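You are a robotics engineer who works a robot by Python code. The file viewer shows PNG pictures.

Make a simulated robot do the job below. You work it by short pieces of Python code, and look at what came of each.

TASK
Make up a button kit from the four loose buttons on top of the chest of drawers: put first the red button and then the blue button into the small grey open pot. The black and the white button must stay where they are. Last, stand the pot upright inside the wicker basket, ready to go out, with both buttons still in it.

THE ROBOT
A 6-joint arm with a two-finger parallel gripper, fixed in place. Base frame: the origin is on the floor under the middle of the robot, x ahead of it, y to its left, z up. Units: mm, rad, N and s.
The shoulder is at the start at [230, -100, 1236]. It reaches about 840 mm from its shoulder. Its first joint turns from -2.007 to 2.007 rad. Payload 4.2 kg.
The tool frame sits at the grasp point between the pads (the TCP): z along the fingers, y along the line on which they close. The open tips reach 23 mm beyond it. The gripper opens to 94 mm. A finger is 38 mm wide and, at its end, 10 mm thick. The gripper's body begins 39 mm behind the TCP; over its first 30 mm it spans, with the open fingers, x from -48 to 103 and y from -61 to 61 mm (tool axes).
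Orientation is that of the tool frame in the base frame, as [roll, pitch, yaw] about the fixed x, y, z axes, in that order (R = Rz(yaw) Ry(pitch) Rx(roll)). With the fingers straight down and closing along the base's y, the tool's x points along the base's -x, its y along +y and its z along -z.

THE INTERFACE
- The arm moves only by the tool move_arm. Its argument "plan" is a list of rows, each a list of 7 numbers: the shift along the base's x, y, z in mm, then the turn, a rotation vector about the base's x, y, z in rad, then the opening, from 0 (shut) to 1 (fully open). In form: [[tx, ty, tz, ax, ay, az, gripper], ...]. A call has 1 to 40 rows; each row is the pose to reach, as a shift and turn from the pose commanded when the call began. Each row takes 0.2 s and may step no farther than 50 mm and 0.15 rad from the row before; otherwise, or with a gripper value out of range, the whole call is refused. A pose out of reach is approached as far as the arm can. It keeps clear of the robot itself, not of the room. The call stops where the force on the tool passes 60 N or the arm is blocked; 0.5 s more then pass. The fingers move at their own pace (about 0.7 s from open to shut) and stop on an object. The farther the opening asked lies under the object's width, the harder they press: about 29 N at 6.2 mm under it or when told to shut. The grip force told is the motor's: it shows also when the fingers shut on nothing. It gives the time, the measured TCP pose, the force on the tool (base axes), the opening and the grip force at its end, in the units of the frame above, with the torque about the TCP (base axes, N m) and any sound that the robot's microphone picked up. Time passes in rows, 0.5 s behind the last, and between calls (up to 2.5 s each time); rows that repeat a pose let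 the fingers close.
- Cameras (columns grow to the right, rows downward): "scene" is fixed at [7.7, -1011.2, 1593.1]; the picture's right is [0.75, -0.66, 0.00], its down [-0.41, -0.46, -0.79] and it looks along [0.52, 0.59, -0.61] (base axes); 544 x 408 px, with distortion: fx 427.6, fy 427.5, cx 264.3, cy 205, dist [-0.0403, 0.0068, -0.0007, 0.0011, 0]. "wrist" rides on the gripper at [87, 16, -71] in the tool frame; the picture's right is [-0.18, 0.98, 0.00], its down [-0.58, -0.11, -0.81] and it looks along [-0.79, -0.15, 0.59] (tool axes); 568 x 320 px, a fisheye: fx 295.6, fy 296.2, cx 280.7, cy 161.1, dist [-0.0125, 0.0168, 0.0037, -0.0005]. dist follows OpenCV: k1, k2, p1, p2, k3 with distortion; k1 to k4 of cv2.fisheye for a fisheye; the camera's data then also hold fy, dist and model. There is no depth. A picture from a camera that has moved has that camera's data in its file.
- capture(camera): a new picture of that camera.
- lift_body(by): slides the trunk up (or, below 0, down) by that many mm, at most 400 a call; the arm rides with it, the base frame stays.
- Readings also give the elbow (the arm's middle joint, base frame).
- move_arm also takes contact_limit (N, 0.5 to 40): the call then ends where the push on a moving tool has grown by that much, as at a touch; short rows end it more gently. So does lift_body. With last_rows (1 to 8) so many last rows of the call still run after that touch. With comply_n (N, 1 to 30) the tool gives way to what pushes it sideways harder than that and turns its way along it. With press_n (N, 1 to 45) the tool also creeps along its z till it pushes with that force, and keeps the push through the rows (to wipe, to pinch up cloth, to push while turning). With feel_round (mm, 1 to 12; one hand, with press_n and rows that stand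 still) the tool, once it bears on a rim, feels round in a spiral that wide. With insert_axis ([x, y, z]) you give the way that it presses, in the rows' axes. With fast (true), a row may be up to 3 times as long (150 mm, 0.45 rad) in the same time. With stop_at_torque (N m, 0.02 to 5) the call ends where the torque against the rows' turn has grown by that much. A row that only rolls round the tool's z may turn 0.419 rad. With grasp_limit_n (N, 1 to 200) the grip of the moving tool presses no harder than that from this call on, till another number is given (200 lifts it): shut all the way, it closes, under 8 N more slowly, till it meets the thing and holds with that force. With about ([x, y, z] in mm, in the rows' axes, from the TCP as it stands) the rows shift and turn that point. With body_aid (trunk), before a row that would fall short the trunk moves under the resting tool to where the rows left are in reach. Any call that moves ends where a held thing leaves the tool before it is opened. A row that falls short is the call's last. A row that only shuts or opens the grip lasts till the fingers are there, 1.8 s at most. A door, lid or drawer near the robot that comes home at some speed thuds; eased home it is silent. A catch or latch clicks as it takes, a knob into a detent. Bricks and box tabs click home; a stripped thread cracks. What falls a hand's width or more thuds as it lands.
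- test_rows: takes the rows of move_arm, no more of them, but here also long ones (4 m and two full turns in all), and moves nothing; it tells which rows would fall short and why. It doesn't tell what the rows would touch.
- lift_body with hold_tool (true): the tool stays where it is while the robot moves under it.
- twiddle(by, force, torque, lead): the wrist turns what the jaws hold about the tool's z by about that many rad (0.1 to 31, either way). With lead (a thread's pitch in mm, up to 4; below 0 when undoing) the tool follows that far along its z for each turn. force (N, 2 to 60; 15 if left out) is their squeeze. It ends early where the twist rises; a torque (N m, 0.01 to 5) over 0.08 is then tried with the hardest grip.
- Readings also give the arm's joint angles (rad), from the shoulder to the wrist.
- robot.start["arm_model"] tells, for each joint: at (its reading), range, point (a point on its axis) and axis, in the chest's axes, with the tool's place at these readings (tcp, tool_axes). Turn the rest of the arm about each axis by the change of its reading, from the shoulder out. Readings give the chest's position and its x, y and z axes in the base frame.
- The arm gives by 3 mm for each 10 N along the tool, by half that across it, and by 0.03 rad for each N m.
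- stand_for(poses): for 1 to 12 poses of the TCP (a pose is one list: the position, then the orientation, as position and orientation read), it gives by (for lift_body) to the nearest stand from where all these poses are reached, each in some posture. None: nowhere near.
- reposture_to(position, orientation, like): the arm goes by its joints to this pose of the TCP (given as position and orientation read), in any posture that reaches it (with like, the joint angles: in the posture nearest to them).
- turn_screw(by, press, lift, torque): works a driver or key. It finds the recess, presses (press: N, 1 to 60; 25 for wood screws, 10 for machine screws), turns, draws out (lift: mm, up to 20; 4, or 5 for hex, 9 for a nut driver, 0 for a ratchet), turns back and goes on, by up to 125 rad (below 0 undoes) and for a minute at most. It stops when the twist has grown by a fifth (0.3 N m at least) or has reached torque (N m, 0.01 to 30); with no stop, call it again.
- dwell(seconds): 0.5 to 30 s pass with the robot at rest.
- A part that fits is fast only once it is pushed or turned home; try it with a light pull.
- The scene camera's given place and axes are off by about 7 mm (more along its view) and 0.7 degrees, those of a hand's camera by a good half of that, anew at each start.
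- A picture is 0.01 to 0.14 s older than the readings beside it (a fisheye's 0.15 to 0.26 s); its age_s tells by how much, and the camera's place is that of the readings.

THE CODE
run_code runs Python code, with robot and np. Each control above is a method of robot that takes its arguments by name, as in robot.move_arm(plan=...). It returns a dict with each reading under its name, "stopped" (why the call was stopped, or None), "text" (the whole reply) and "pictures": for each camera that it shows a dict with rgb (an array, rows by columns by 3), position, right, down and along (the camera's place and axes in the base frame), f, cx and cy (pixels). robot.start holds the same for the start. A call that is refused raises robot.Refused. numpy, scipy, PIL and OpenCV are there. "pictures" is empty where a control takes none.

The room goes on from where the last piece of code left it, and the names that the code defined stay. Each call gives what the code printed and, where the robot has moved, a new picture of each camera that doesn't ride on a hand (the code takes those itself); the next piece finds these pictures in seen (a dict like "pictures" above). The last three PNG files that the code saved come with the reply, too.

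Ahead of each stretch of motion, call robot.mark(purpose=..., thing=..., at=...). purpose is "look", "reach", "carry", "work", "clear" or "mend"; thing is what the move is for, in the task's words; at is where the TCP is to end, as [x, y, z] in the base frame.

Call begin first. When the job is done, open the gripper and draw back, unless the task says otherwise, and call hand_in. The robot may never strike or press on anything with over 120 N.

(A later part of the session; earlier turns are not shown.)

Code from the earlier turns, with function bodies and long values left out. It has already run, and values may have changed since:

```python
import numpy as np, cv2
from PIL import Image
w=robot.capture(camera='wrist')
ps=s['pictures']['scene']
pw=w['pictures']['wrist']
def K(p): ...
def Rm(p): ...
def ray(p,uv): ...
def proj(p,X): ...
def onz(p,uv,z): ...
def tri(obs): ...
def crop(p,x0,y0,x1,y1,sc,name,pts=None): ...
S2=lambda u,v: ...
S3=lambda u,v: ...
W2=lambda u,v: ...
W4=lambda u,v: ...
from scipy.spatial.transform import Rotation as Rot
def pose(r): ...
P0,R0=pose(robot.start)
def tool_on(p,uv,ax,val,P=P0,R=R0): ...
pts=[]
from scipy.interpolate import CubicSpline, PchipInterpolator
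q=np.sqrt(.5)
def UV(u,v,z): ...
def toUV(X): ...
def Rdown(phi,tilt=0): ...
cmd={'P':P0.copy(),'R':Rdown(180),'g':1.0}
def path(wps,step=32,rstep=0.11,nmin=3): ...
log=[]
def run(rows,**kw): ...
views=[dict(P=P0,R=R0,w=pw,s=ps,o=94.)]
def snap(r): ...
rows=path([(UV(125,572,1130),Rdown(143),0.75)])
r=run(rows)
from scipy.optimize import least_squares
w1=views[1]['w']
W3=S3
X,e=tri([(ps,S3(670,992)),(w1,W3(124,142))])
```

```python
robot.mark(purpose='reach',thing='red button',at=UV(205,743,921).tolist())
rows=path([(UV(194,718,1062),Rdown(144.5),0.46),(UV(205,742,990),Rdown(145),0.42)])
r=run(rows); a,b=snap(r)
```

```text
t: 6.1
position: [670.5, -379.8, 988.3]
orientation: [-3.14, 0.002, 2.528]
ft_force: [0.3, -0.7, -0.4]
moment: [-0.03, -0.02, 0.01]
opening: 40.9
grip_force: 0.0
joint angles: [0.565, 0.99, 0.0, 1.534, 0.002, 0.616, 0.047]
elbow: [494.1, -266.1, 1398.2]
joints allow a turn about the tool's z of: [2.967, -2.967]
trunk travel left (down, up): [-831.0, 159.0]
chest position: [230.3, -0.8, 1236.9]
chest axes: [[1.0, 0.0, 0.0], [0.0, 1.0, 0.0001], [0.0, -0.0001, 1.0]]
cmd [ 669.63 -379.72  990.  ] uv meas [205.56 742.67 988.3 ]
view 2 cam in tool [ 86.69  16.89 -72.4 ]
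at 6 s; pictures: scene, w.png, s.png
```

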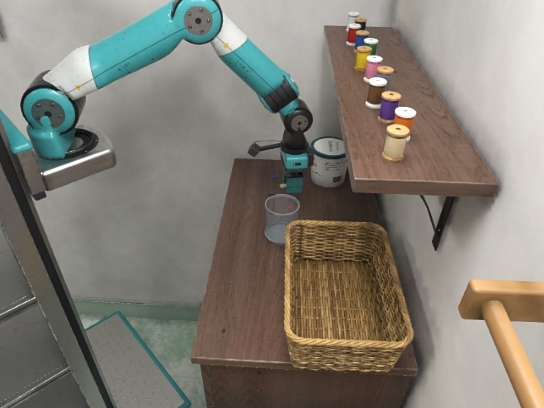

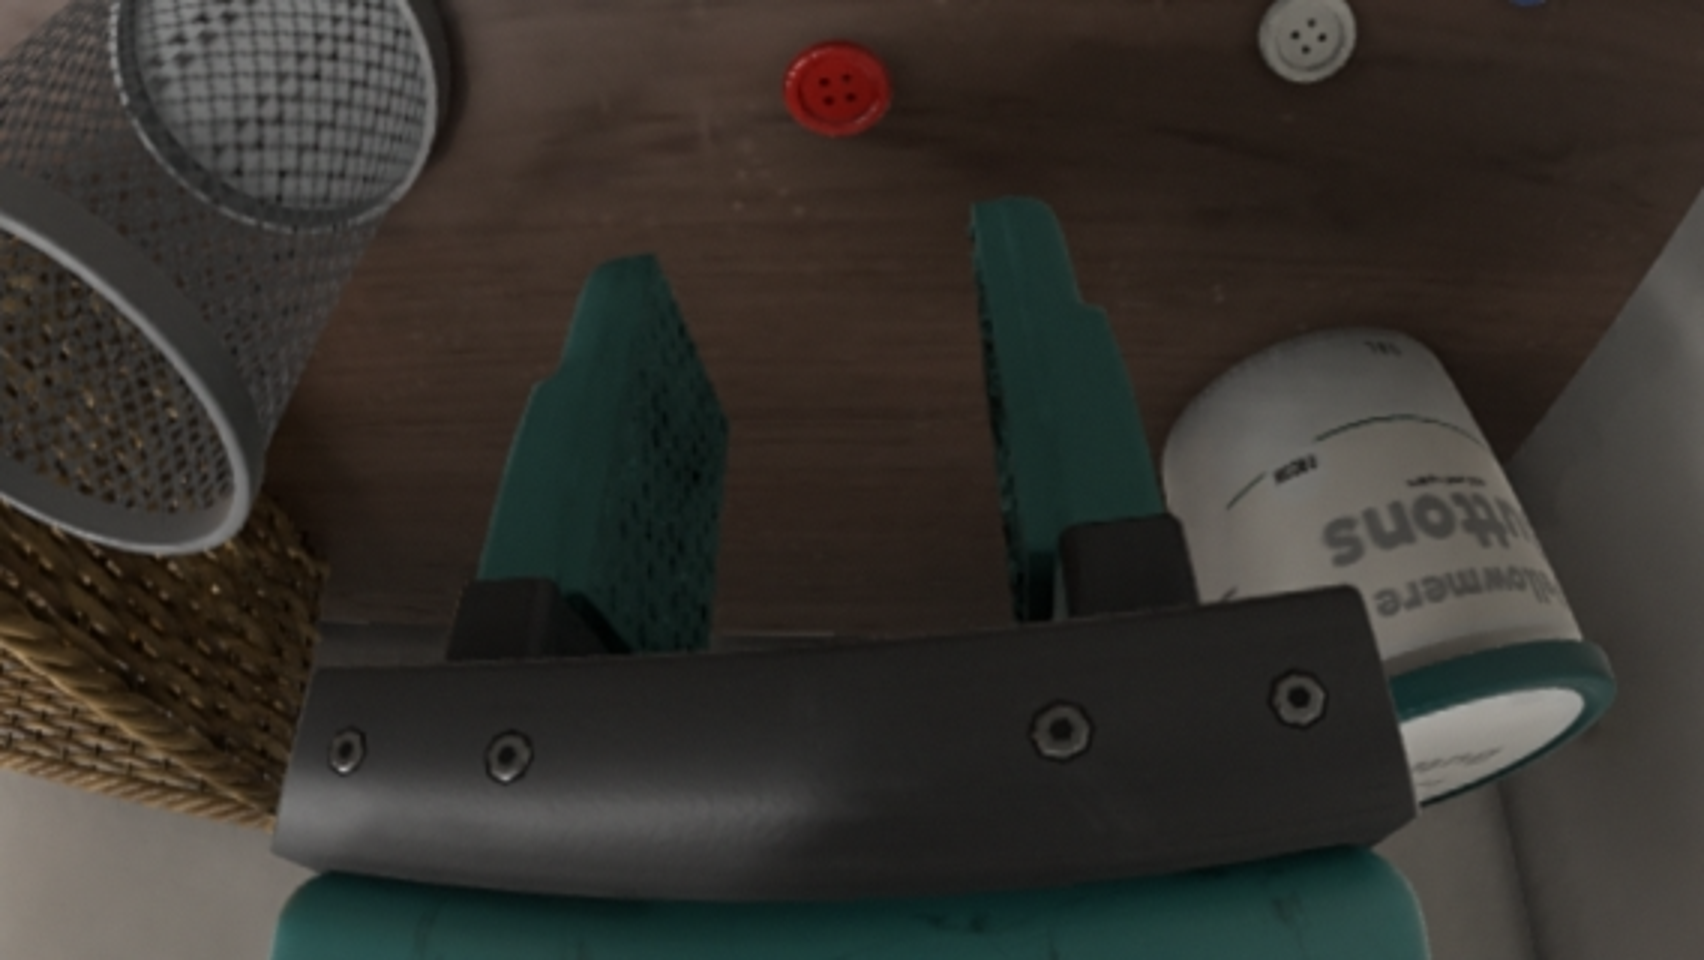

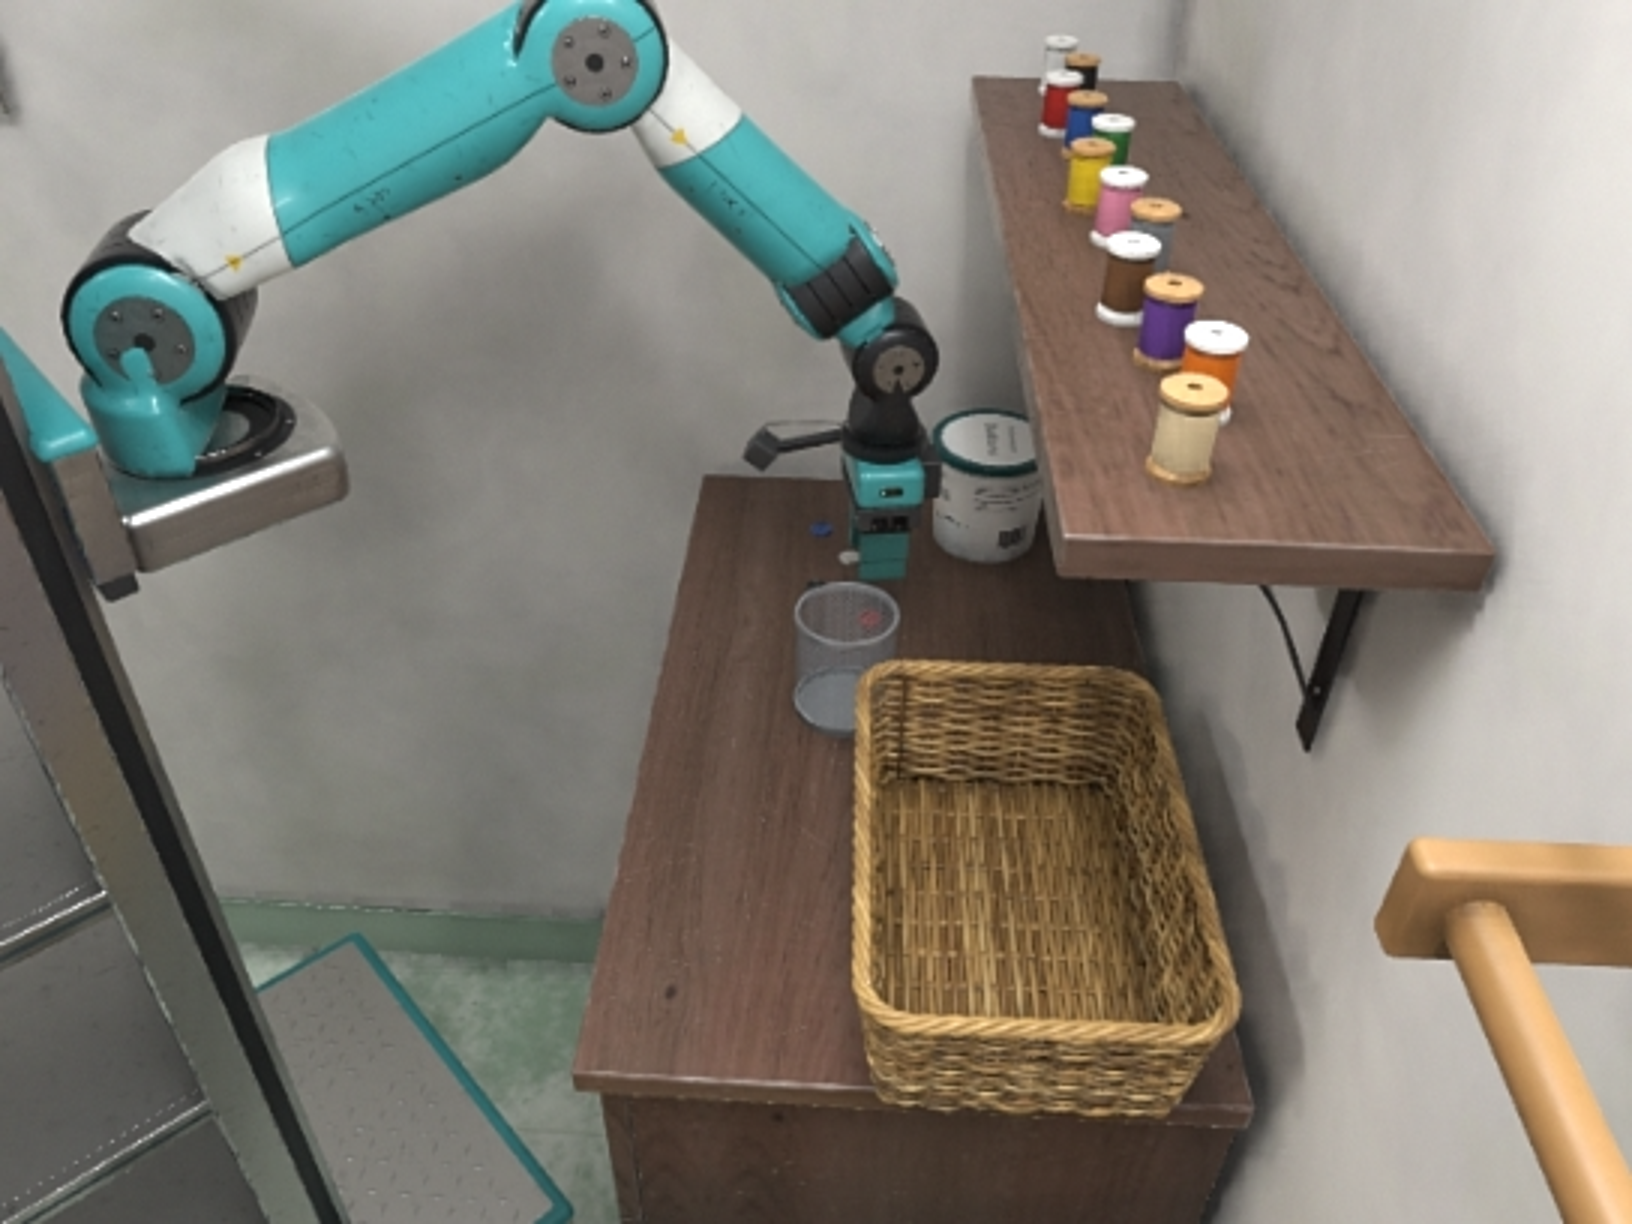

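```python
print(toUV(rows[:,:3]+UV(125,572,1130)))
w2=views[2]['w']; s2=views[2]['s']
for n,b_,c_,d_ in [('red',W2(668,237),W3(1040,279),W3(837.5,89)),('white',W2(736.5,259.5),W3(1246,251.5),W3(1308,36))]:
    X,e=tri([(pw,b_),(w1,c_),(w2,d_)]);Y,f=tri([(w1,c_),(w2,d_)]); print(n,toUV(X),e,toUV(Y),f)
print('rim before',toUV(onz(ps,S2(342,482),989)),'now',toUV(onz(s2,S3(847,614),989)))
sn=robot.capture(camera='scene')['pictures']['scene']; wn=robot.capture(camera='wrist')['pictures']['wrist']
crop(sn,230,150,350,260,9,'s2.png')
Image.fromarray(wn['rgb']).resize((1704,960),Image.BICUBIC).save('w.png')
print(wn['position'],w2['position'])
```

```text
[[ 132.06  586.86 1129.42]
 [ 142.    607.78 1126.79]
 [ 153.52  632.05 1120.83]
 [ 165.35  657.02 1110.97]
 [ 176.38  680.36 1097.55]
 [ 185.74  700.26 1081.71]
 [ 192.9   715.62 1065.12]
 [ 198.04  726.76 1046.44]
 [ 201.73  734.77 1024.13]
 [ 203.95  739.63 1004.01]
 [ 205.    742.    990.  ]]
red [205.01 740.21 904.21] [1.7, 0.9, 2.0] [204.63 735.11 910.37] [0.6, 0.6]
white [296.66 717.52 908.5 ] [0.7, 1.3, 1.0] [295.14 715.53 911.66] [1.0, 1.0]
rim before [129.34 665.52 989.  ] now [ 75.   714.37 989.  ]
[ 609.3 -315.9 1060.5] [ 609.3 -315.9 1060.5]
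at 6 s; pictures: s2.png, w.png
```

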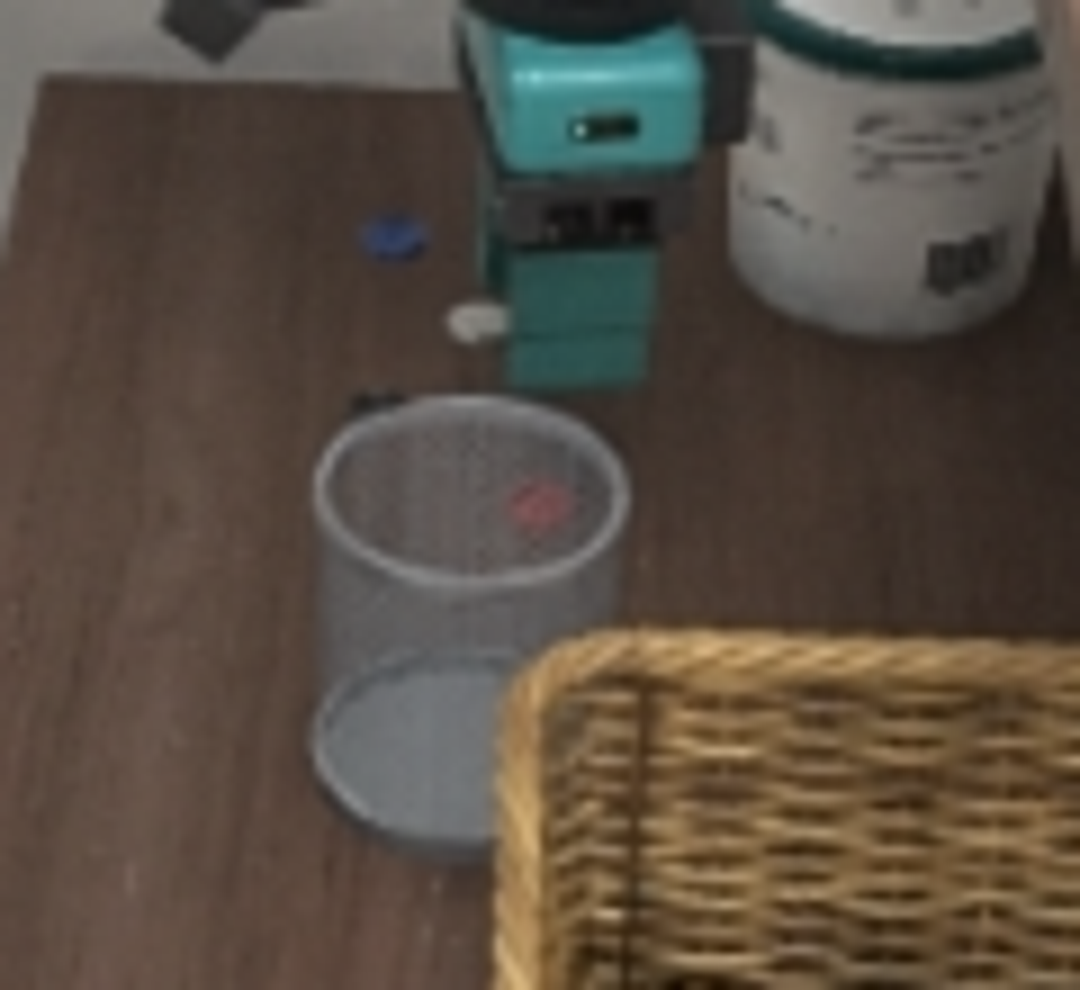

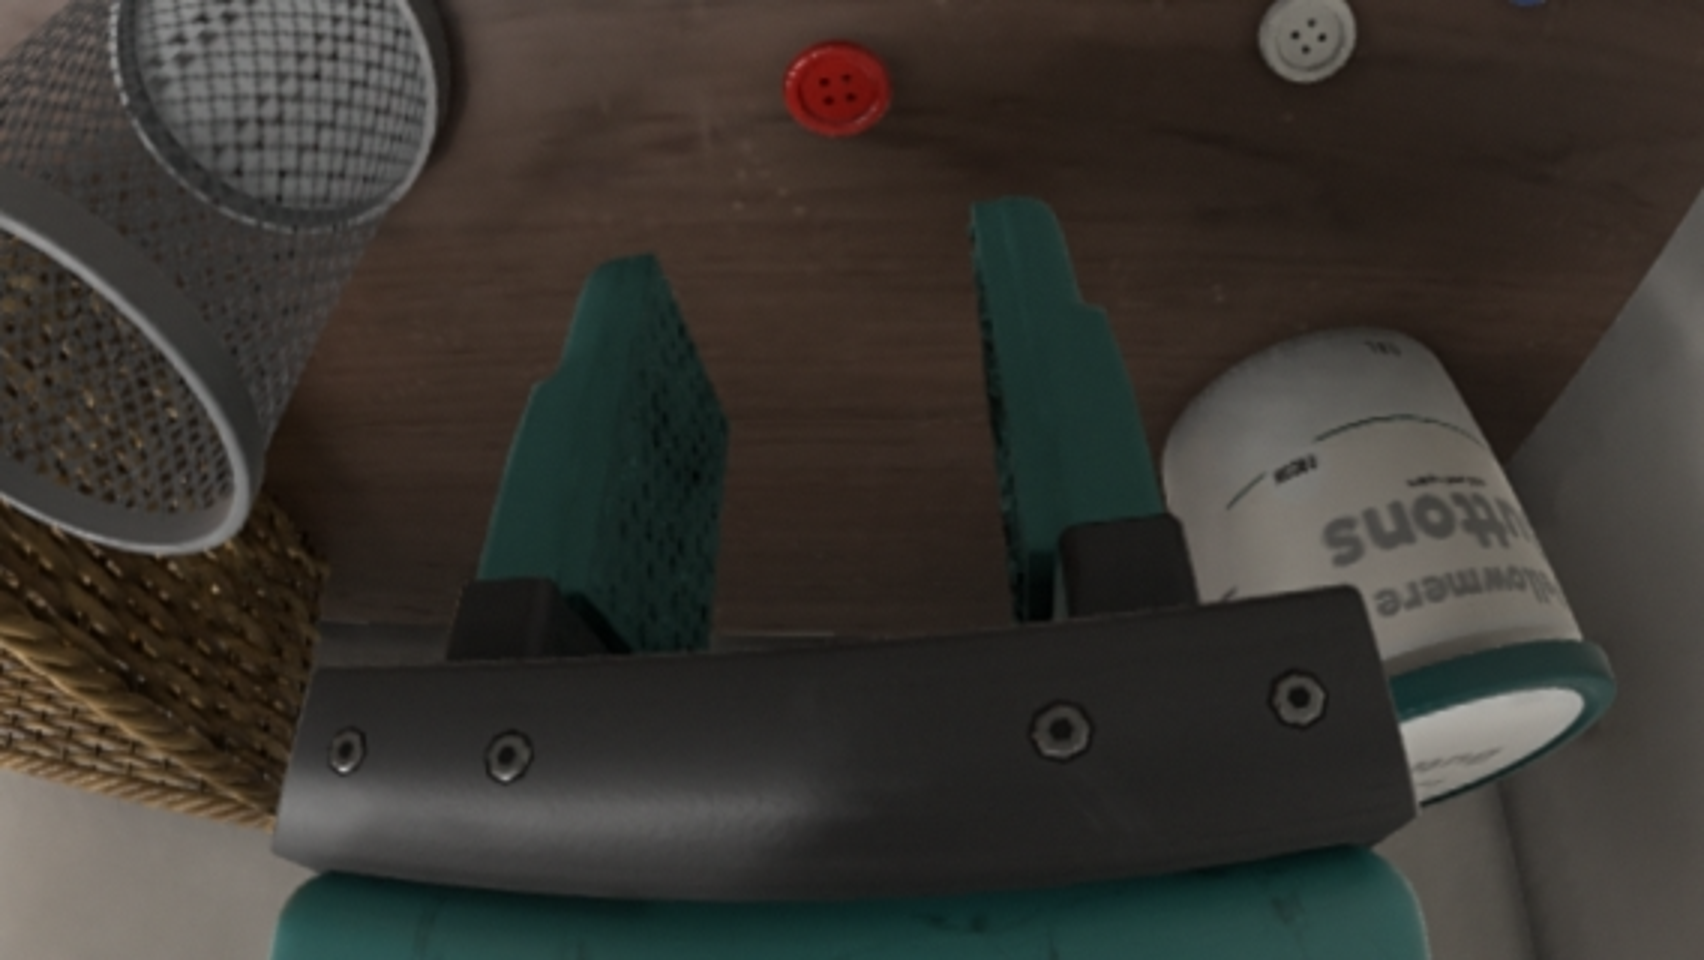

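```python
def adj(p,d):
    p=dict(p); R=Rm(p); R2=R@Rot.from_rotvec(d[3:6]).as_matrix(); p['position']=p['position']+R@d[:3]
    p['right'],p['down'],p['along']=R2.T; return p
C7=lambda u,v:(245+u/7-.5,10+v/7-.5)
obs={'red':[('s',0,S2(560,606)),('w',0,W4(1057,473)),('w',1,C7(710,582)),('w',2,W3(837.5,89))],
 'white':[('s',0,S2(507,446)),('w',0,W4(1192,519)),('w',1,C7(1193,517)),('w',2,W3(1308,36))],
 'blue':[('s',0,S2(431,370)),('w',1,C7(1451,412))],
 'knot':[('s',0,S3(670,992)),('w',1,W3(124,142))],
 'shelfT':[('s',0,S3(1063,538)),('w',0,W2(56,492))],'shelfB':[('s',0,S3(1058,575)),('w',0,W2(65,466))],
 'cornerNL':[('s',0,S3(575,1073)),('w',1,W3(-1,80))]}
obs.pop('cornerNL')
names=list(obs)
G7=lambda u,v:(30+u/7-.5,v/7-.5); G8=lambda u,v:(155+u/8-.5,30+v/8-.5); G9=lambda u,v:(230+u/9-.5,150+v/9-.5)
tipobs=[(0,G7(895,1020)),(1,G8(523,1066)),(2,G9(576,387))]
rim1=[C7(*x) for x in [(88,630),(120,530),(240,440),(385,412),(530,436),(650,520),(685,620),(640,750),(520,830),(380,855),(220,822),(120,740)]]
rim0=[W4(*x) for x in [(996,480),(1030,428),(1090,412),(1150,432),(1166,465),(1135,512),(1070,532),(1015,515)]]
rims=[S2(*x) for x in [(213,485),(260,425),(345,406),(430,428),(471,482),(425,540),(340,558),(255,540)]]
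def cam(k,i,x): return adj(views[i][k],x[:6] if k=='w' else x[6:12])
def circ_res(p,pts,c,r_):
    out=[]
    for uv in pts:
        X=onz(p,uv,c[2]); d=X-c; Y=c+d/np.linalg.norm(d)*r_
        out.append(np.sign(np.linalg.norm(d)-r_)*np.linalg.norm(proj(p,Y)[0]-uv))
    return out
def res(x):
    o=list(x[:3]/2.5)+list(x[3:6]/0.005)+list(x[6:9]/np.array([5,5,8]))+list(x[9:12]/0.009)
    for j,n in enumerate(names):
        X=x[12+3*j:15+3*j]
        for k,i,uv in obs[n]: o+=list((proj(cam(k,i,x),X)[0]-uv)/(0.4 if j<3 else 0.8))
    o+=[(x[14]-x[17])/.3,(x[14]-x[20])/.3,(x[14]-2.5-x[23])/1.]
    for i,uv in tipobs:
        V=views[i]; o+=list((proj(cam('s',i,x),V['P']+V['R']@np.array([0,-V['o']/2-9.5,22]))[0]-uv)/0.9)
    c=x[-4:-1]
    o+=list(np.array(circ_res(cam('w',1,x),rim1,c,x[-1])+circ_res(cam('w',0,x),rim0,c,x[-1])+circ_res(cam('s',0,x),rims,c,x[-1]))/0.7)
    return np.array(o)
x0=np.r_[np.zeros(12),np.concatenate([tri([(views[i][k],uv) for k,i,uv in obs[n]])[0] for n in names]),UV(139,669,995),39]
sol=least_squares(res,x0,x_scale=np.r_[1,1,1,.002,.002,.002,1,1,1,.002,.002,.002,np.ones(len(x0)-12)]); xs=sol.x
print(sol.cost,xs[:3],np.degrees(xs[3:6]),xs[6:9],np.degrees(xs[9:12]))
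for j,n in enumerate(names): print(n,toUV(xs[12+3*j:15+3*j]))
print('rim',toUV(xs[-4:-1]),xs[-1]); print(sol.fun)
c2=cam('w',2,xs); V=views[2]
print('cam in tool',V['R'].T@(c2['position']-V['P']))
for uv,y in [((654,255),-20.45),((728,425),-20.45),((972,203),20.45)]: print(tool_on(c2,W3(*uv),2,22,V['P'],V['R']))
print('dia',np.linalg.norm(onz(c2,W3(784,92),xs[14])-onz(c2,W3(891,88),xs[14])))
```

```text
16.640374750521417 [-3.57  2.23  3.82] [ 0.31  0.04 -0.11] [ -0.43  -5.2  -11.81] [ 0.37  0.36 -0.27]
red [201.25 740.55 905.38]
white [293.74 720.98 905.42]
blue [343.31 692.2  905.38]
knot [-208.24  616.04  903.36]
shelfT [-266.7   808.74 1307.56]
shelfB [-266.91  809.21 1289.51]
rim [ 135.65  671.78 1000.83] 39.199178144793414
[-1.43  0.89  1.53  1.07  0.14 -0.38 -0.09 -1.04 -1.48  0.71  0.71 -0.52
 -0.48  0.27  1.97  0.24  0.25 -0.73 -0.45  0.77 -0.12  0.64  0.33  0.13
 -2.25 -1.34  0.98  0.6   0.28 -0.36 -0.1  -0.19  0.48  0.38  0.12 -0.51
 -0.07  0.21  0.04  0.21  0.13 -0.34 -0.07 -0.34 -0.13 -0.01 -0.48 -0.82
 -0.17 -0.17 -0.07 -0.47  0.04 -0.44  0.59  0.03 -0.75 -0.62  0.13 -0.07
  0.76  0.4   0.09  0.07 -0.29 -0.12  0.4   0.22  0.32  0.41 -0.74 -0.58
 -0.6   0.5   0.06  0.28 -0.2  -0.28  0.03  0.34  0.89]
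cam in tool [ 83.02  12.57 -71.93]
[ 14.87 -26.31  22.  ]
[-21.44 -26.13  22.  ]
[15.41 16.66 22.  ]
dia 20.511429311716146
at 6 s; pictures: none, as the robot has not moved
```

```python
Rct=np.mean([v['R'].T@Rm(v['w']) for v in views],axis=0); u_,_,vt=np.linalg.svd(Rct); Rct=u_@vt
tct=np.array([86.6,16.4,-71.4])
def toolpose(p):
    R=Rm(p)@Rct.T; return p['position']-R@tct,R
fobs=[(0,W2(324,194),1,-47),(0,W2(387,298),-1,-47),(0,W2(785,122),1,47),(0,W2(772,250),-1,47),
      (1,W3(556,274),1,-35.1),(1,W3(646,433),-1,-35.1),(1,W3(1086,192),1,35.1),
      (2,W3(654,255),1,-20),(2,W3(728,425),-1,-20),(2,W3(972,203),1,20)]
def res2(x):
    o=list(res(x[:-3])); hx,hz,dy=x[-3:]
    for i,uv,sx,y in fobs:
        P,R=toolpose(views[i]['w']); o+=list((proj(cam('w',i,x),P+R@np.array([sx*hx,y+np.sign(y)*dy,hz]))[0]-uv)/1.0)
    o+=[(hx-18.3)/.7,(hz-22)/1.,dy/.7]
    return np.array(o)
x0=np.r_[xs,18.3,22,0]
sol=least_squares(res2,x0,x_scale=np.r_[1,1,1,.002,.002,.002,1,1,1,.002,.002,.002,np.ones(len(x0)-12)]); xs2=sol.x
print(sol.cost,xs2[:3],np.degrees(xs2[3:6]),xs2[6:9],np.degrees(xs2[9:12]),xs2[-3:])
pt={n:xs2[12+3*j:15+3*j] for j,n in enumerate(names)}
for n in names: print(n,toUV(pt[n]))
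print('rim',toUV(xs2[-7:-4]),xs2[-4]); print(sol.fun)
CW=lambda p:adj(p,xs2[:6]); CS=lambda p:adj(p,xs2[6:12])
P,R=toolpose(w2); print('tool',toUV(P),Rot.from_matrix(R).as_euler('xyz')*1000,'red in tool',R.T@(onz(CW(w2),W3(837.5,89),pt['red'][2])-P))
rim2=[W3(*x) for x in [(3,222),(80,268),(150,335),(205,410),(240,480),(235,525),(200,544),(150,548),(80,533),(5,498)]]
rims2=[G9(*x) for x in [(320,490),(370,420),(470,398),(570,425),(623,495),(570,562),(470,584),(370,558)]]
f=least_squares(lambda y:circ_res(CW(w2),rim2,y[:3],y[3])+circ_res(CS(s2),rims2,y[:3],y[3]),np.r_[UV(85,718,1000),39]); print(toUV(f.x[:3]),f.x[3],f.fun)
```

```text
28.37039264795748 [ 0.86 -0.55  2.73] [ 0.12 -0.01 -0.08] [-0.88 -4.01 -7.68] [ 0.51  0.32 -0.19] [17.95 22.02  0.55]
red [205.54 738.62 904.27]
white [297.9  719.09 904.35]
blue [347.6  691.01 904.29]
knot [-204.38  614.47  902.08]
shelfT [-265.56  807.37 1306.31]
shelfB [-265.67  807.8  1288.21]
rim [139.92 670.47 999.18] 39.3448266322641
[ 0.34 -0.22  1.09  0.43 -0.04 -0.28 -0.18 -0.8  -0.96  0.98  0.63 -0.37
 -0.85 -0.04  2.38  0.77  0.47 -2.   -0.7   1.36 -0.46  0.56  0.39  0.42
 -2.13 -2.51  0.81  1.08  0.54 -0.34 -0.08 -0.33  0.46  0.21 -0.01 -0.41
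 -0.07  0.22  0.04  0.22  0.09 -0.26 -0.06 -0.26 -0.26 -0.06 -0.3  -0.93
 -0.17  0.14  0.33  0.18  0.55 -0.61  0.33 -0.22 -0.94 -0.78 -0.02 -0.06
  0.97  0.71  0.4   0.31 -0.25 -0.28  1.    1.04  1.09  0.7  -1.11 -1.14
 -1.23  0.47  0.08  0.28 -0.28 -0.42  0.02  0.34  0.88 -0.89 -0.59 -0.33
 -0.73  0.14  0.63  0.36  0.02  0.02 -0.3  -0.72  1.03  0.66  0.06  1.16
 -0.83  1.05 -0.19 -0.62  0.49 -0.49  0.02  0.78]
tool [205.97 742.38 989.15] [-3139.41     0.15  2528.11] red in tool [ 4.12  0.63 84.87]
[ 88.5  719.55 996.39] 38.74150753392244 [-0.1   0.73 -0.42 -1.84  0.61  1.64 -0.37 -0.8  -0.34 -0.11  0.54  0.52
  0.44  0.08  0.08 -0.02  0.33  0.51]
at 6 s; pictures: none, as the robot has not moved
```

```python
tgt=cmd['P']+cmd['R']@np.array([3.5,0.5,0]); tgt[2]=938
robot.mark(purpose='reach',thing='red button',at=[tgt[0],tgt[1],925])
r=run(path([(tgt,Rdown(145),0.37)],step=20)); a,b=snap(r)
def blob(p,kind,box=None):
    im=p['rgb'].astype(float); R_,G_,B_=im[...,0],im[...,1],im[...,2]
    m=((R_>2.2*G_)&(R_>50)) if kind=='red' else ((B_>1.6*R_)&(B_>1.35*G_)&(B_>40))
    m=cv2.morphologyEx(m.astype(np.uint8),cv2.MORPH_CLOSE,np.ones((3,3),np.uint8))
    cs,_=cv2.findContours(m,cv2.RETR_EXTERNAL,cv2.CHAIN_APPROX_NONE); c=max(cs,key=cv2.contourArea)
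    return cv2.fitEllipse(c)
e=blob(a,'red'); print(e)
P,R=toolpose(a); X,er=tri([(CW(w1),C7(710,582)),(CW(w2),blob(w2,'red')[0]),(CW(a),e[0])]); print(toUV(X),er,R.T@(X-P),'tool',toUV(P))
```

```text
t: 7.5
position: [667.8, -377.0, 936.2]
orientation: [-3.141, 0.0, 2.528]
ft_force: [-0.1, -0.4, -0.4]
moment: [0.01, 0.0, -0.03]
opening: 35.0
grip_force: 0.1
joint angles: [0.564, 1.101, 0.0, 1.504, 0.0, 0.538, 0.049]
elbow: [505.8, -277.1, 1364.7]
joints allow a turn about the tool's z of: [2.967, -2.967]
trunk travel left (down, up): [-831.0, 159.0]
chest position: [230.2, -0.8, 1236.9]
chest axes: [[1.0, 0.0, 0.0], [0.0, 1.0, 0.0001], [0.0, -0.0001, 1.0]]
cmd [ 667.05 -377.3   938.  ] uv meas [205.63 738.79 936.2 ]
view 3 cam in tool [ 86.39  17.03 -73.41]
((278.8611755371094, 78.12931823730469), (5.330489158630371, 26.08791732788086), 88.65400695800781)
[205.94 739.04 900.9 ] [2.9, 0.8, 3.7] [-0.22 -0.24 37.23] tool [206.18 738.82 938.13]
at 7 s; pictures: scene, w.png, s.png
```

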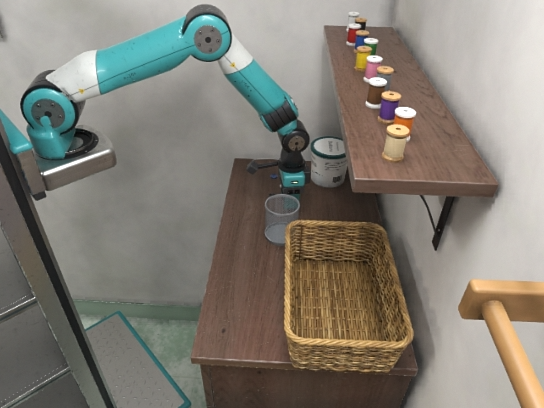

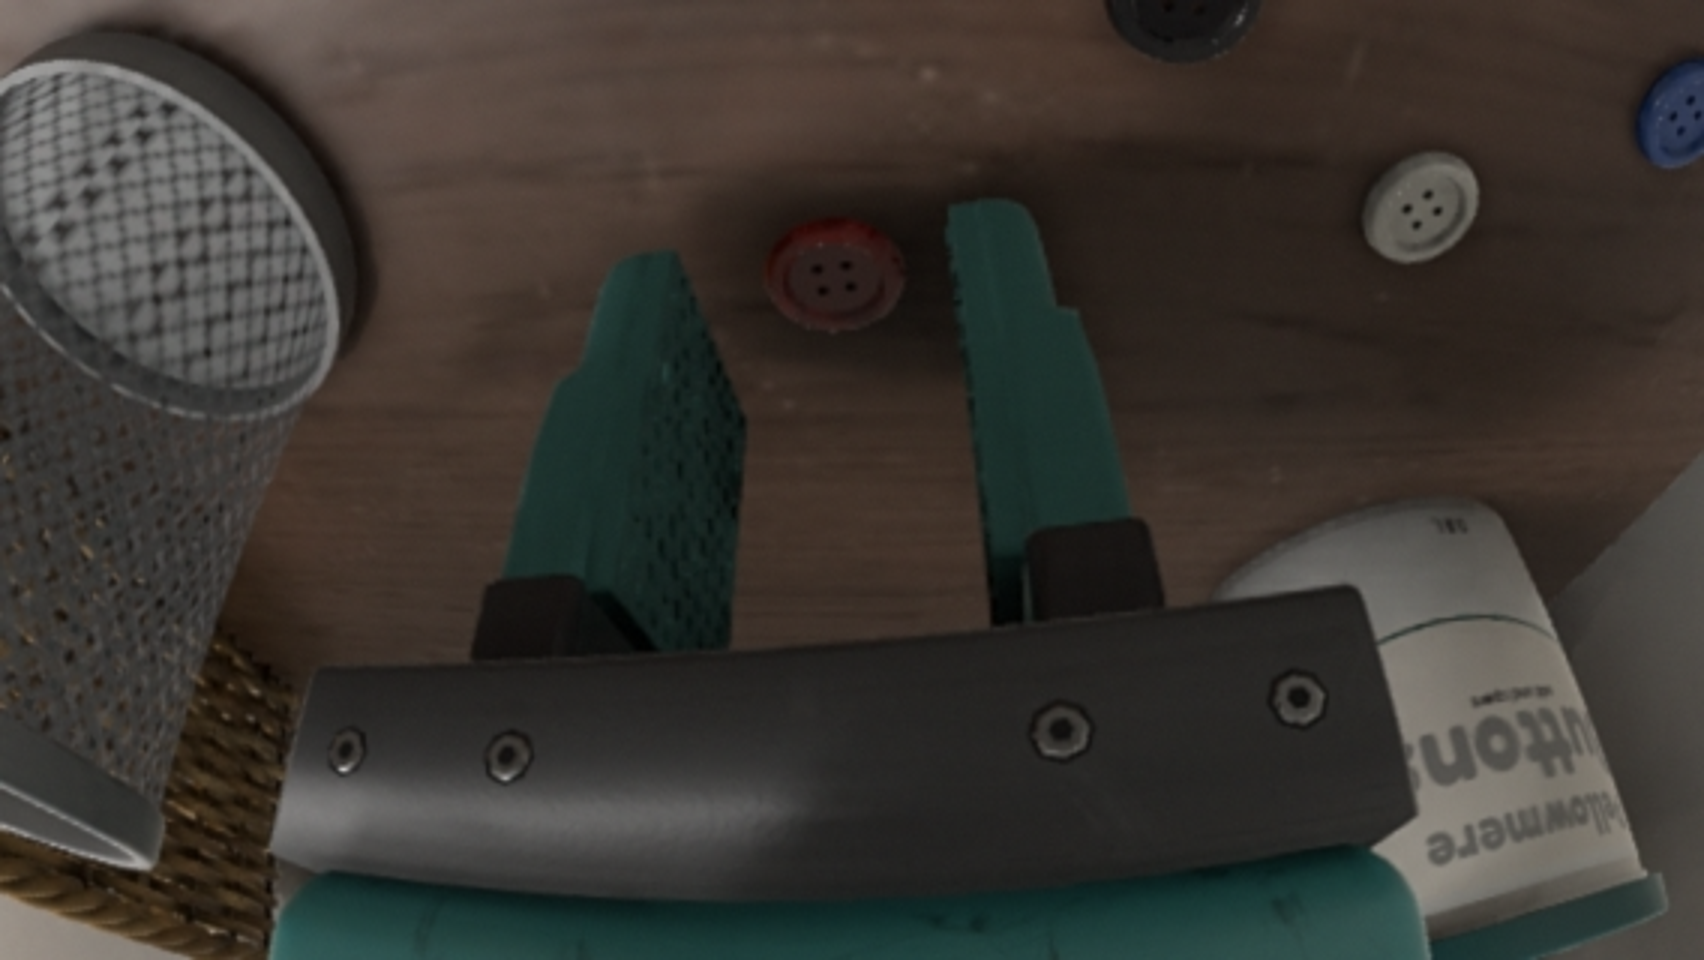

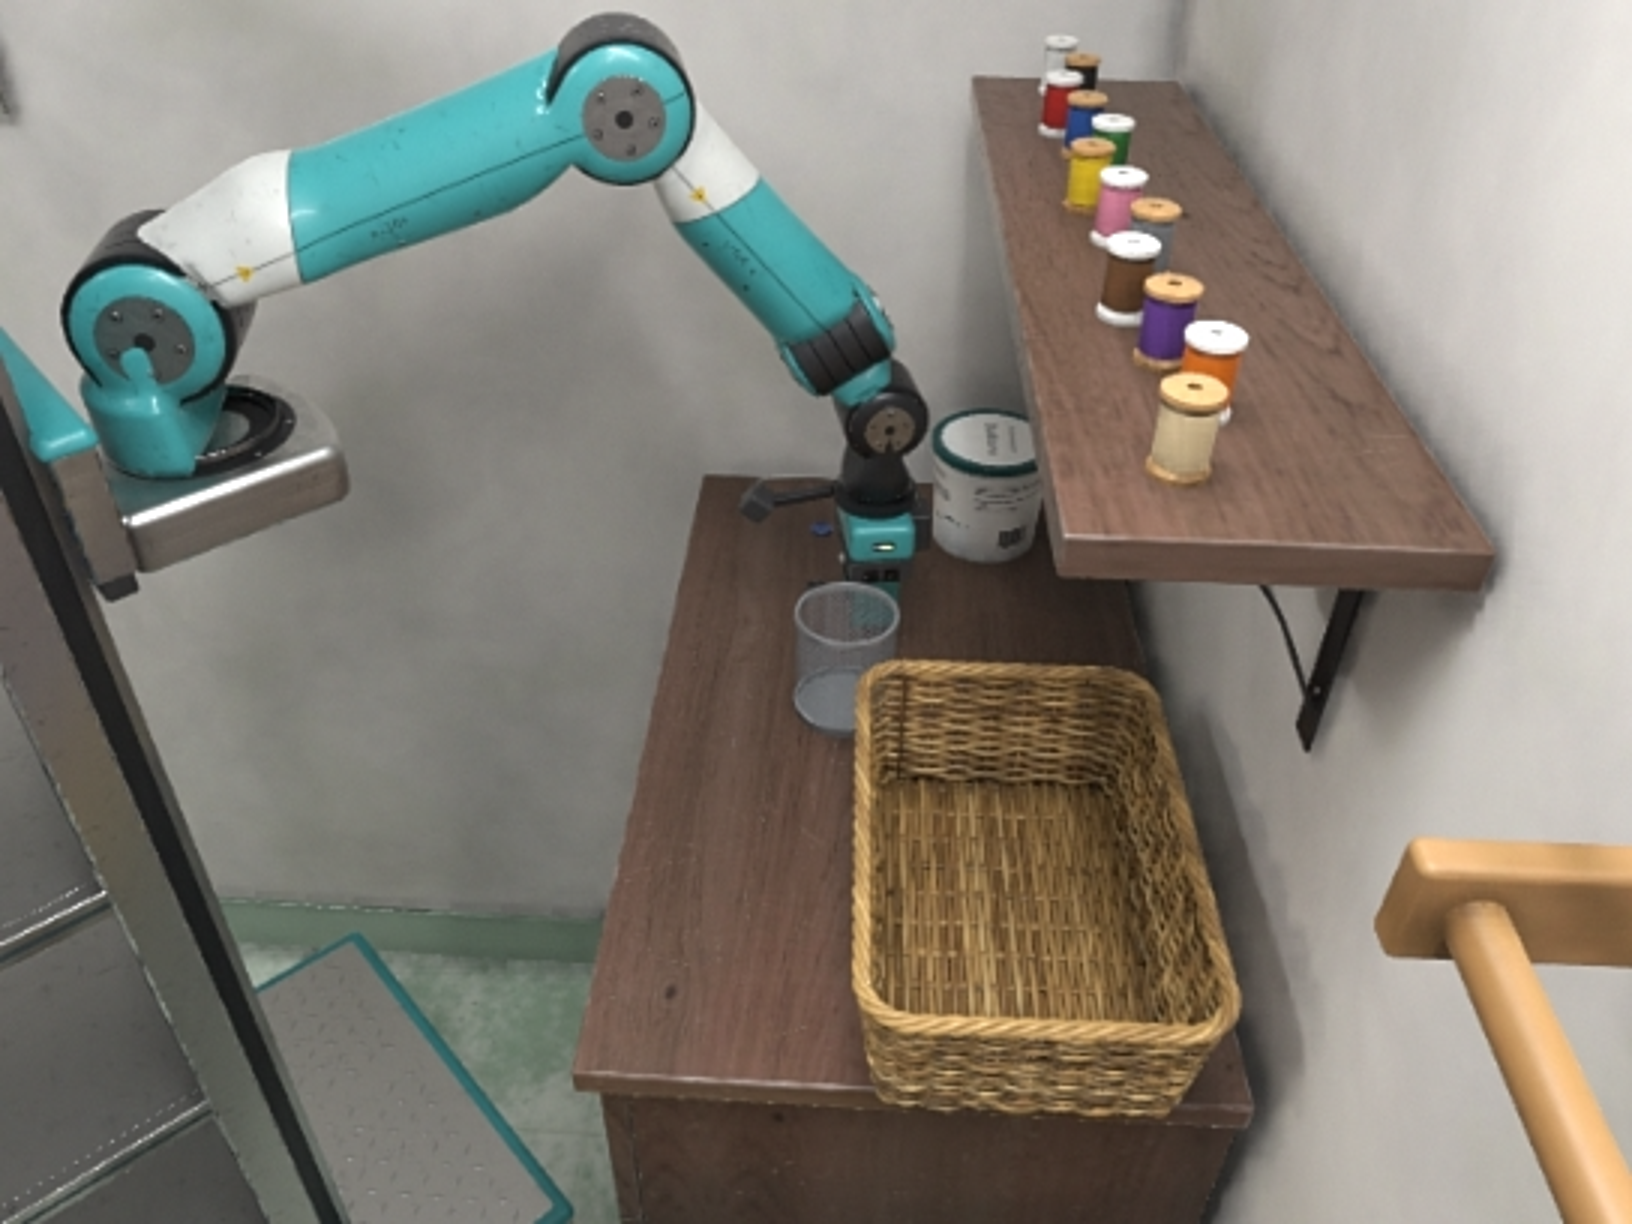

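```python
w3=views[3]['w']; P,R=toolpose(w3)
X,er=tri([(CW(w1),C7(710,582)),(CW(w2),W3(837.5,89)),(CW(w3),W3(835,275))]); print(toUV(X),er,R.T@(X-P))
Xw,er=tri([(CW(w1),C7(1193,517)),(CW(w2),W3(1308,36)),(CW(w3),W3(1422,208))]); print('white',toUV(Xw),er)
Xb,er=tri([(CW(w1),C7(1451,412)),(CW(w3),W3(1683,114))]); print('blue',toUV(Xb),er)
off=R.T@(X-P)
if abs(off[0])<5 and abs(off[1])<3:
    dz=[-3,-6]+list(-6-1.2*np.arange(1,13))
    r=run([[0,0,d,0,0,0,0.37] for d in dz],contact_limit=3); a,b=snap(r); print(toUV(toolpose(a)[0]))
```

```text
[205.55 738.12 905.68] [0.8, 0.6, 0.4] [ 0.76 -0.47 32.45]
white [297.21 718.45 906.49] [1.0, 0.8, 0.3]
blue [349.84 693.15 901.09] [0.2, 0.2]
t: 10.3
position: [666.8, -378.8, 922.1]
orientation: [-3.141, 0.0, 2.528]
ft_force: [0.0, 0.7, 0.8]
moment: [0.03, -0.02, 0.03]
opening: 35.0
grip_force: 0.1
joint angles: [0.565, 1.134, 0.0, 1.487, 0.0, 0.522, 0.049]
elbow: [509.4, -279.0, 1353.7]
joints allow a turn about the tool's z of: [2.967, -2.967]
trunk travel left (down, up): [-831.0, 159.0]
chest position: [230.2, -0.8, 1236.9]
chest axes: [[1.0, 0.0, 0.0], [0.0, 1.0, 0.0001], [0.0, -0.0001, 1.0]]
stopped in row 12: the force on the tool changed by as much as was asked; the commanded pose now lies on the row's line, as far along as the tool got
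cmd [ 666.8 -378.8  922.1] uv meas [203.65 739.35 922.1 ]
view 4 cam in tool [ 86.68  17.44 -73.91]
[204.41 739.03 924.51]
at 10 s; pictures: scene, w.png, s.png
```

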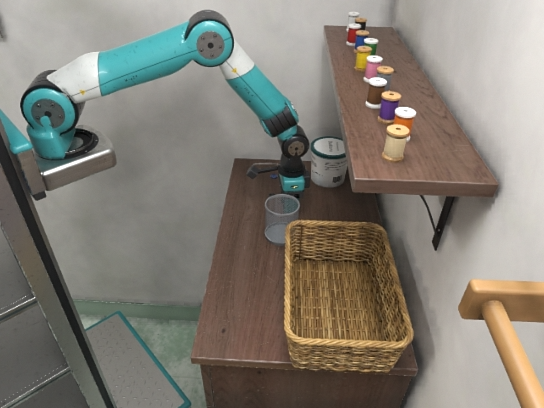

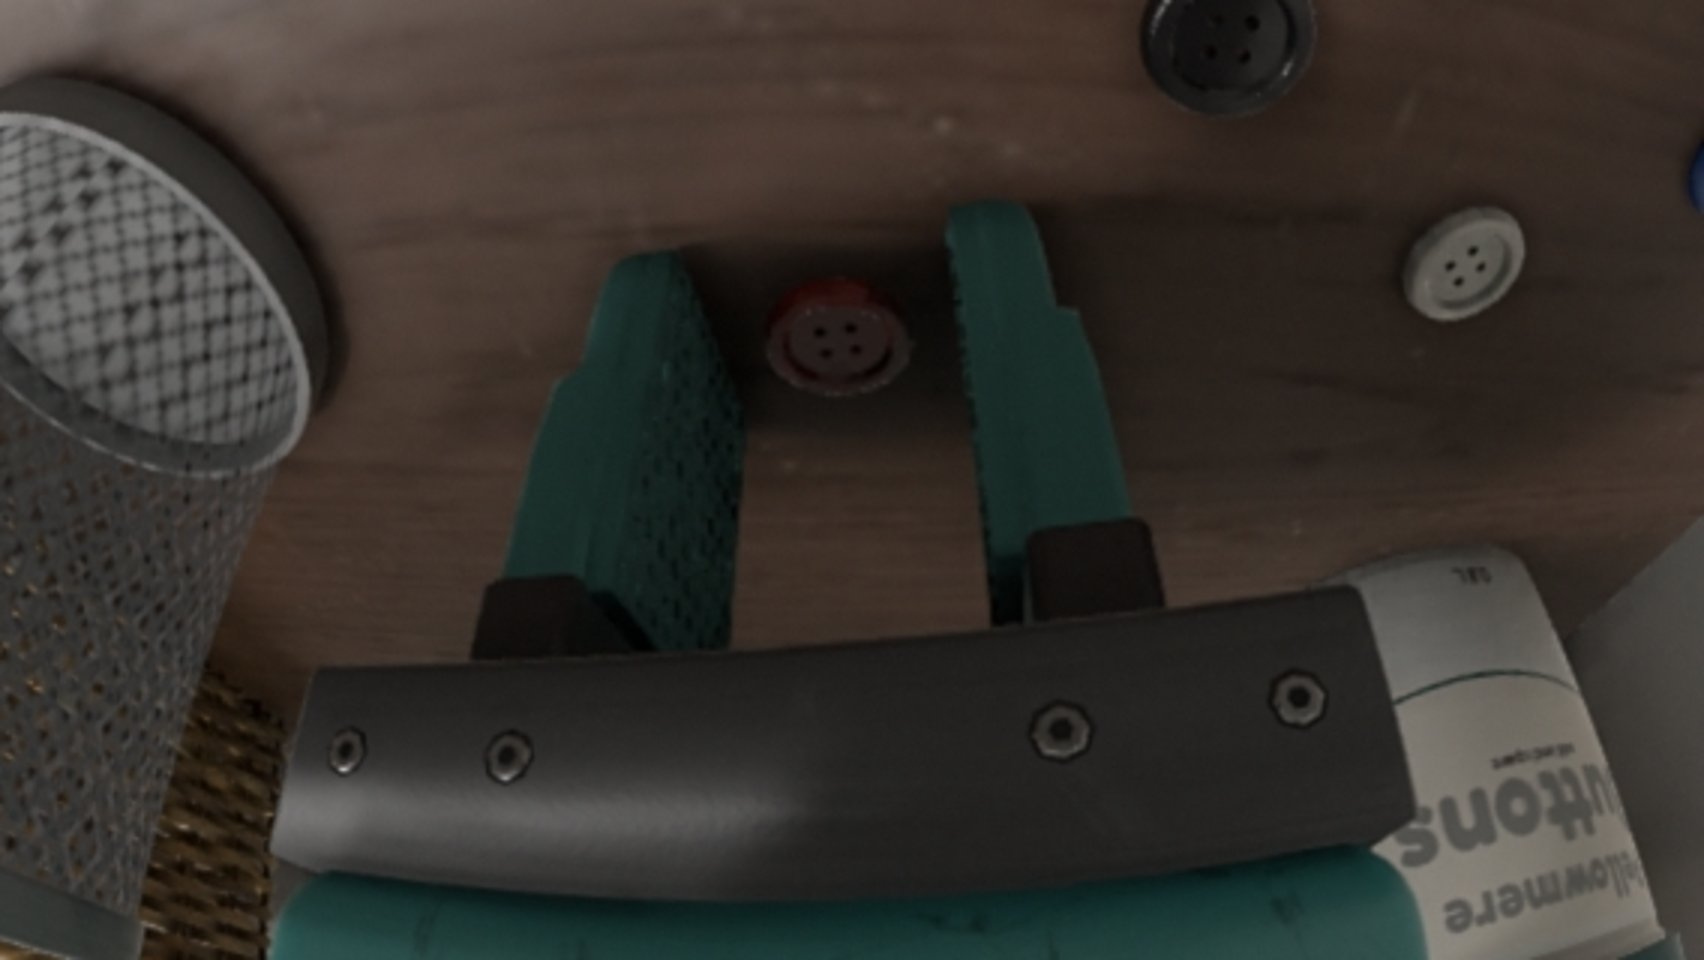

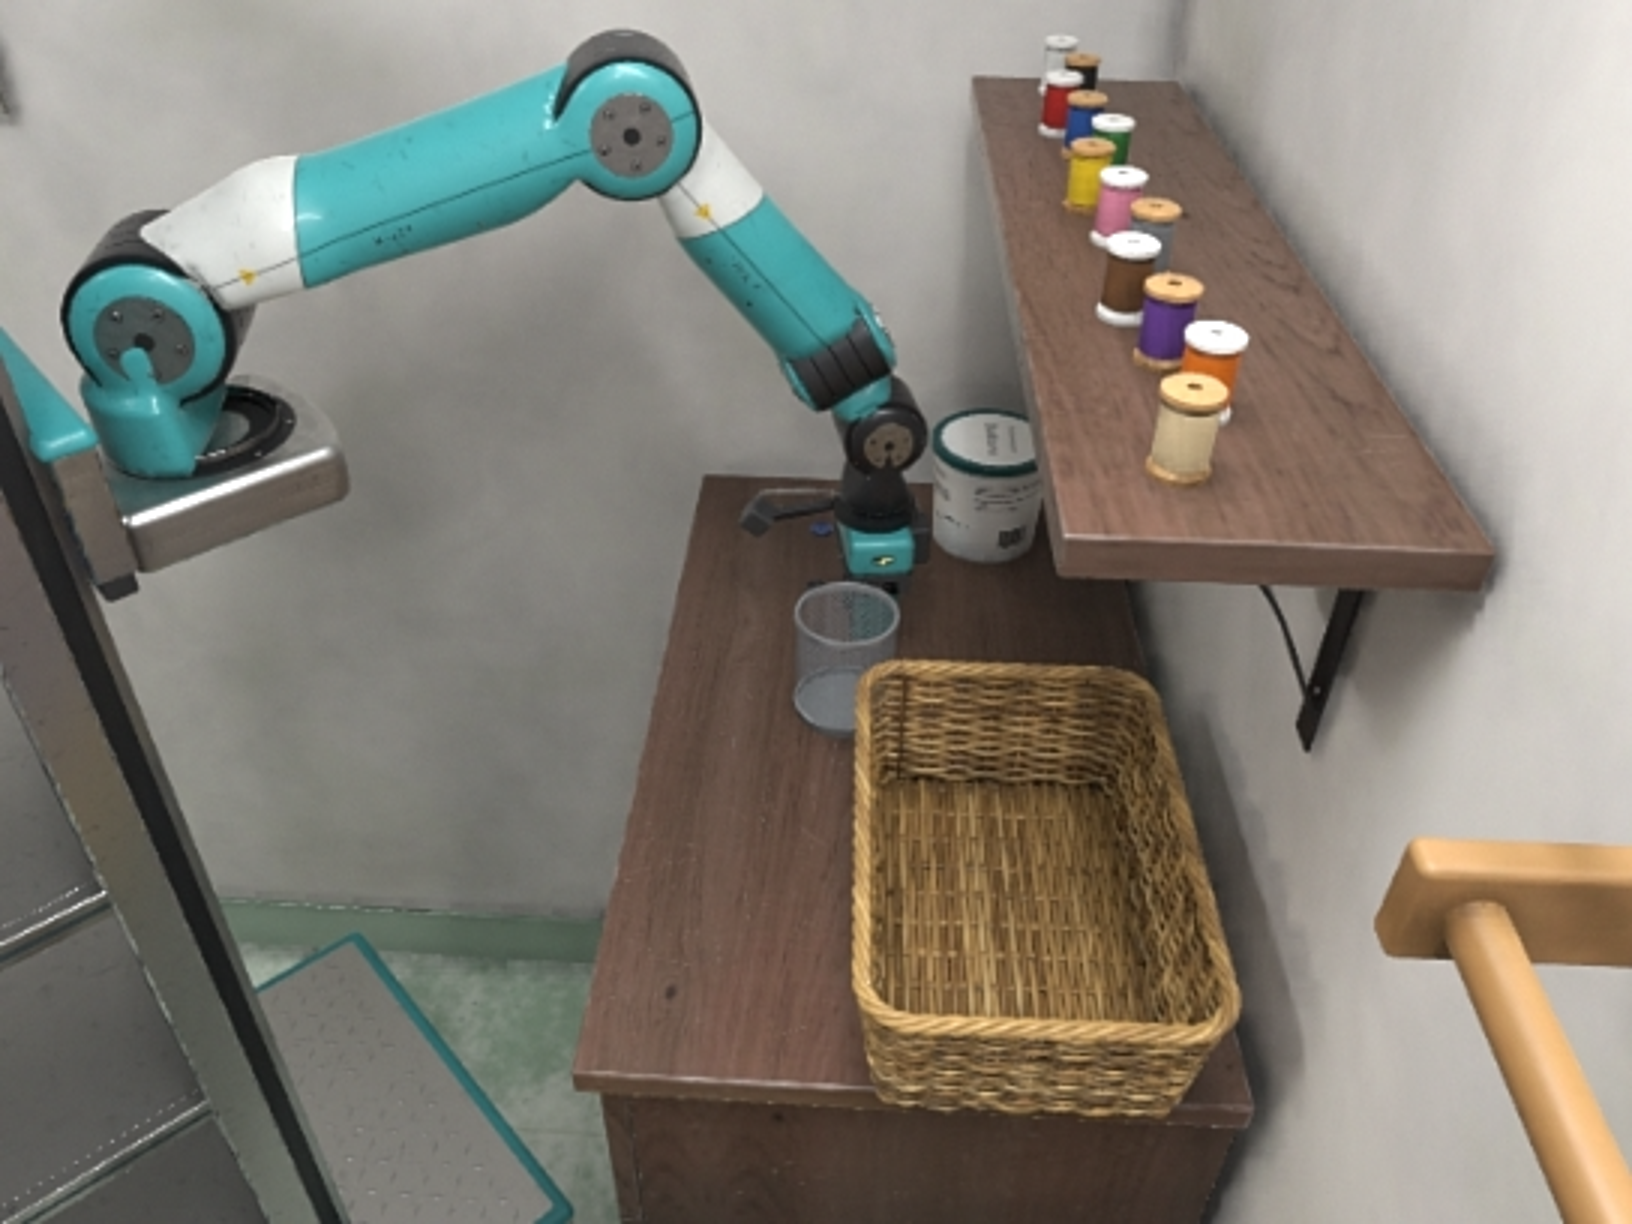

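```python
cmd['P']=np.array([667.05,-377.3,924.0]); cmd['R']=Rdown(145)
r=run([[0,0,0.4,0,0,0,0.0]]*4,grasp_limit_n=12); a,b=snap(r); print(toUV(toolpose(a)[0]))
```

```text
t: 11.8
position: [667.0, -379.1, 922.1]
orientation: [-3.141, 0.0, 2.528]
ft_force: [-0.5, 0.4, 1.4]
mean force: [-0.29, 0.08, 0.55]
moment: [-0.01, 0.04, 0.0]
opening: 20.8
grip_force: 10.4
joint angles: [0.565, 1.134, 0.0, 1.487, 0.0, 0.522, 0.047]
elbow: [509.4, -279.0, 1353.7]
joints allow a turn about the tool's z of: [2.967, -2.967]
trunk travel left (down, up): [-831.0, 159.0]
chest position: [230.3, -0.8, 1236.9]
chest axes: [[1.0, 0.0, 0.0], [0.0, 1.0, 0.0001], [0.0, -0.0001, 1.0]]
cmd [ 667.05 -377.3   924.4 ] uv meas [203.58 739.7  922.1 ]
view 5 cam in tool [ 86.68  17.44 -73.91]
[204.38 739.37 924.51]
at 12 s; pictures: scene, w.png, s.png
```

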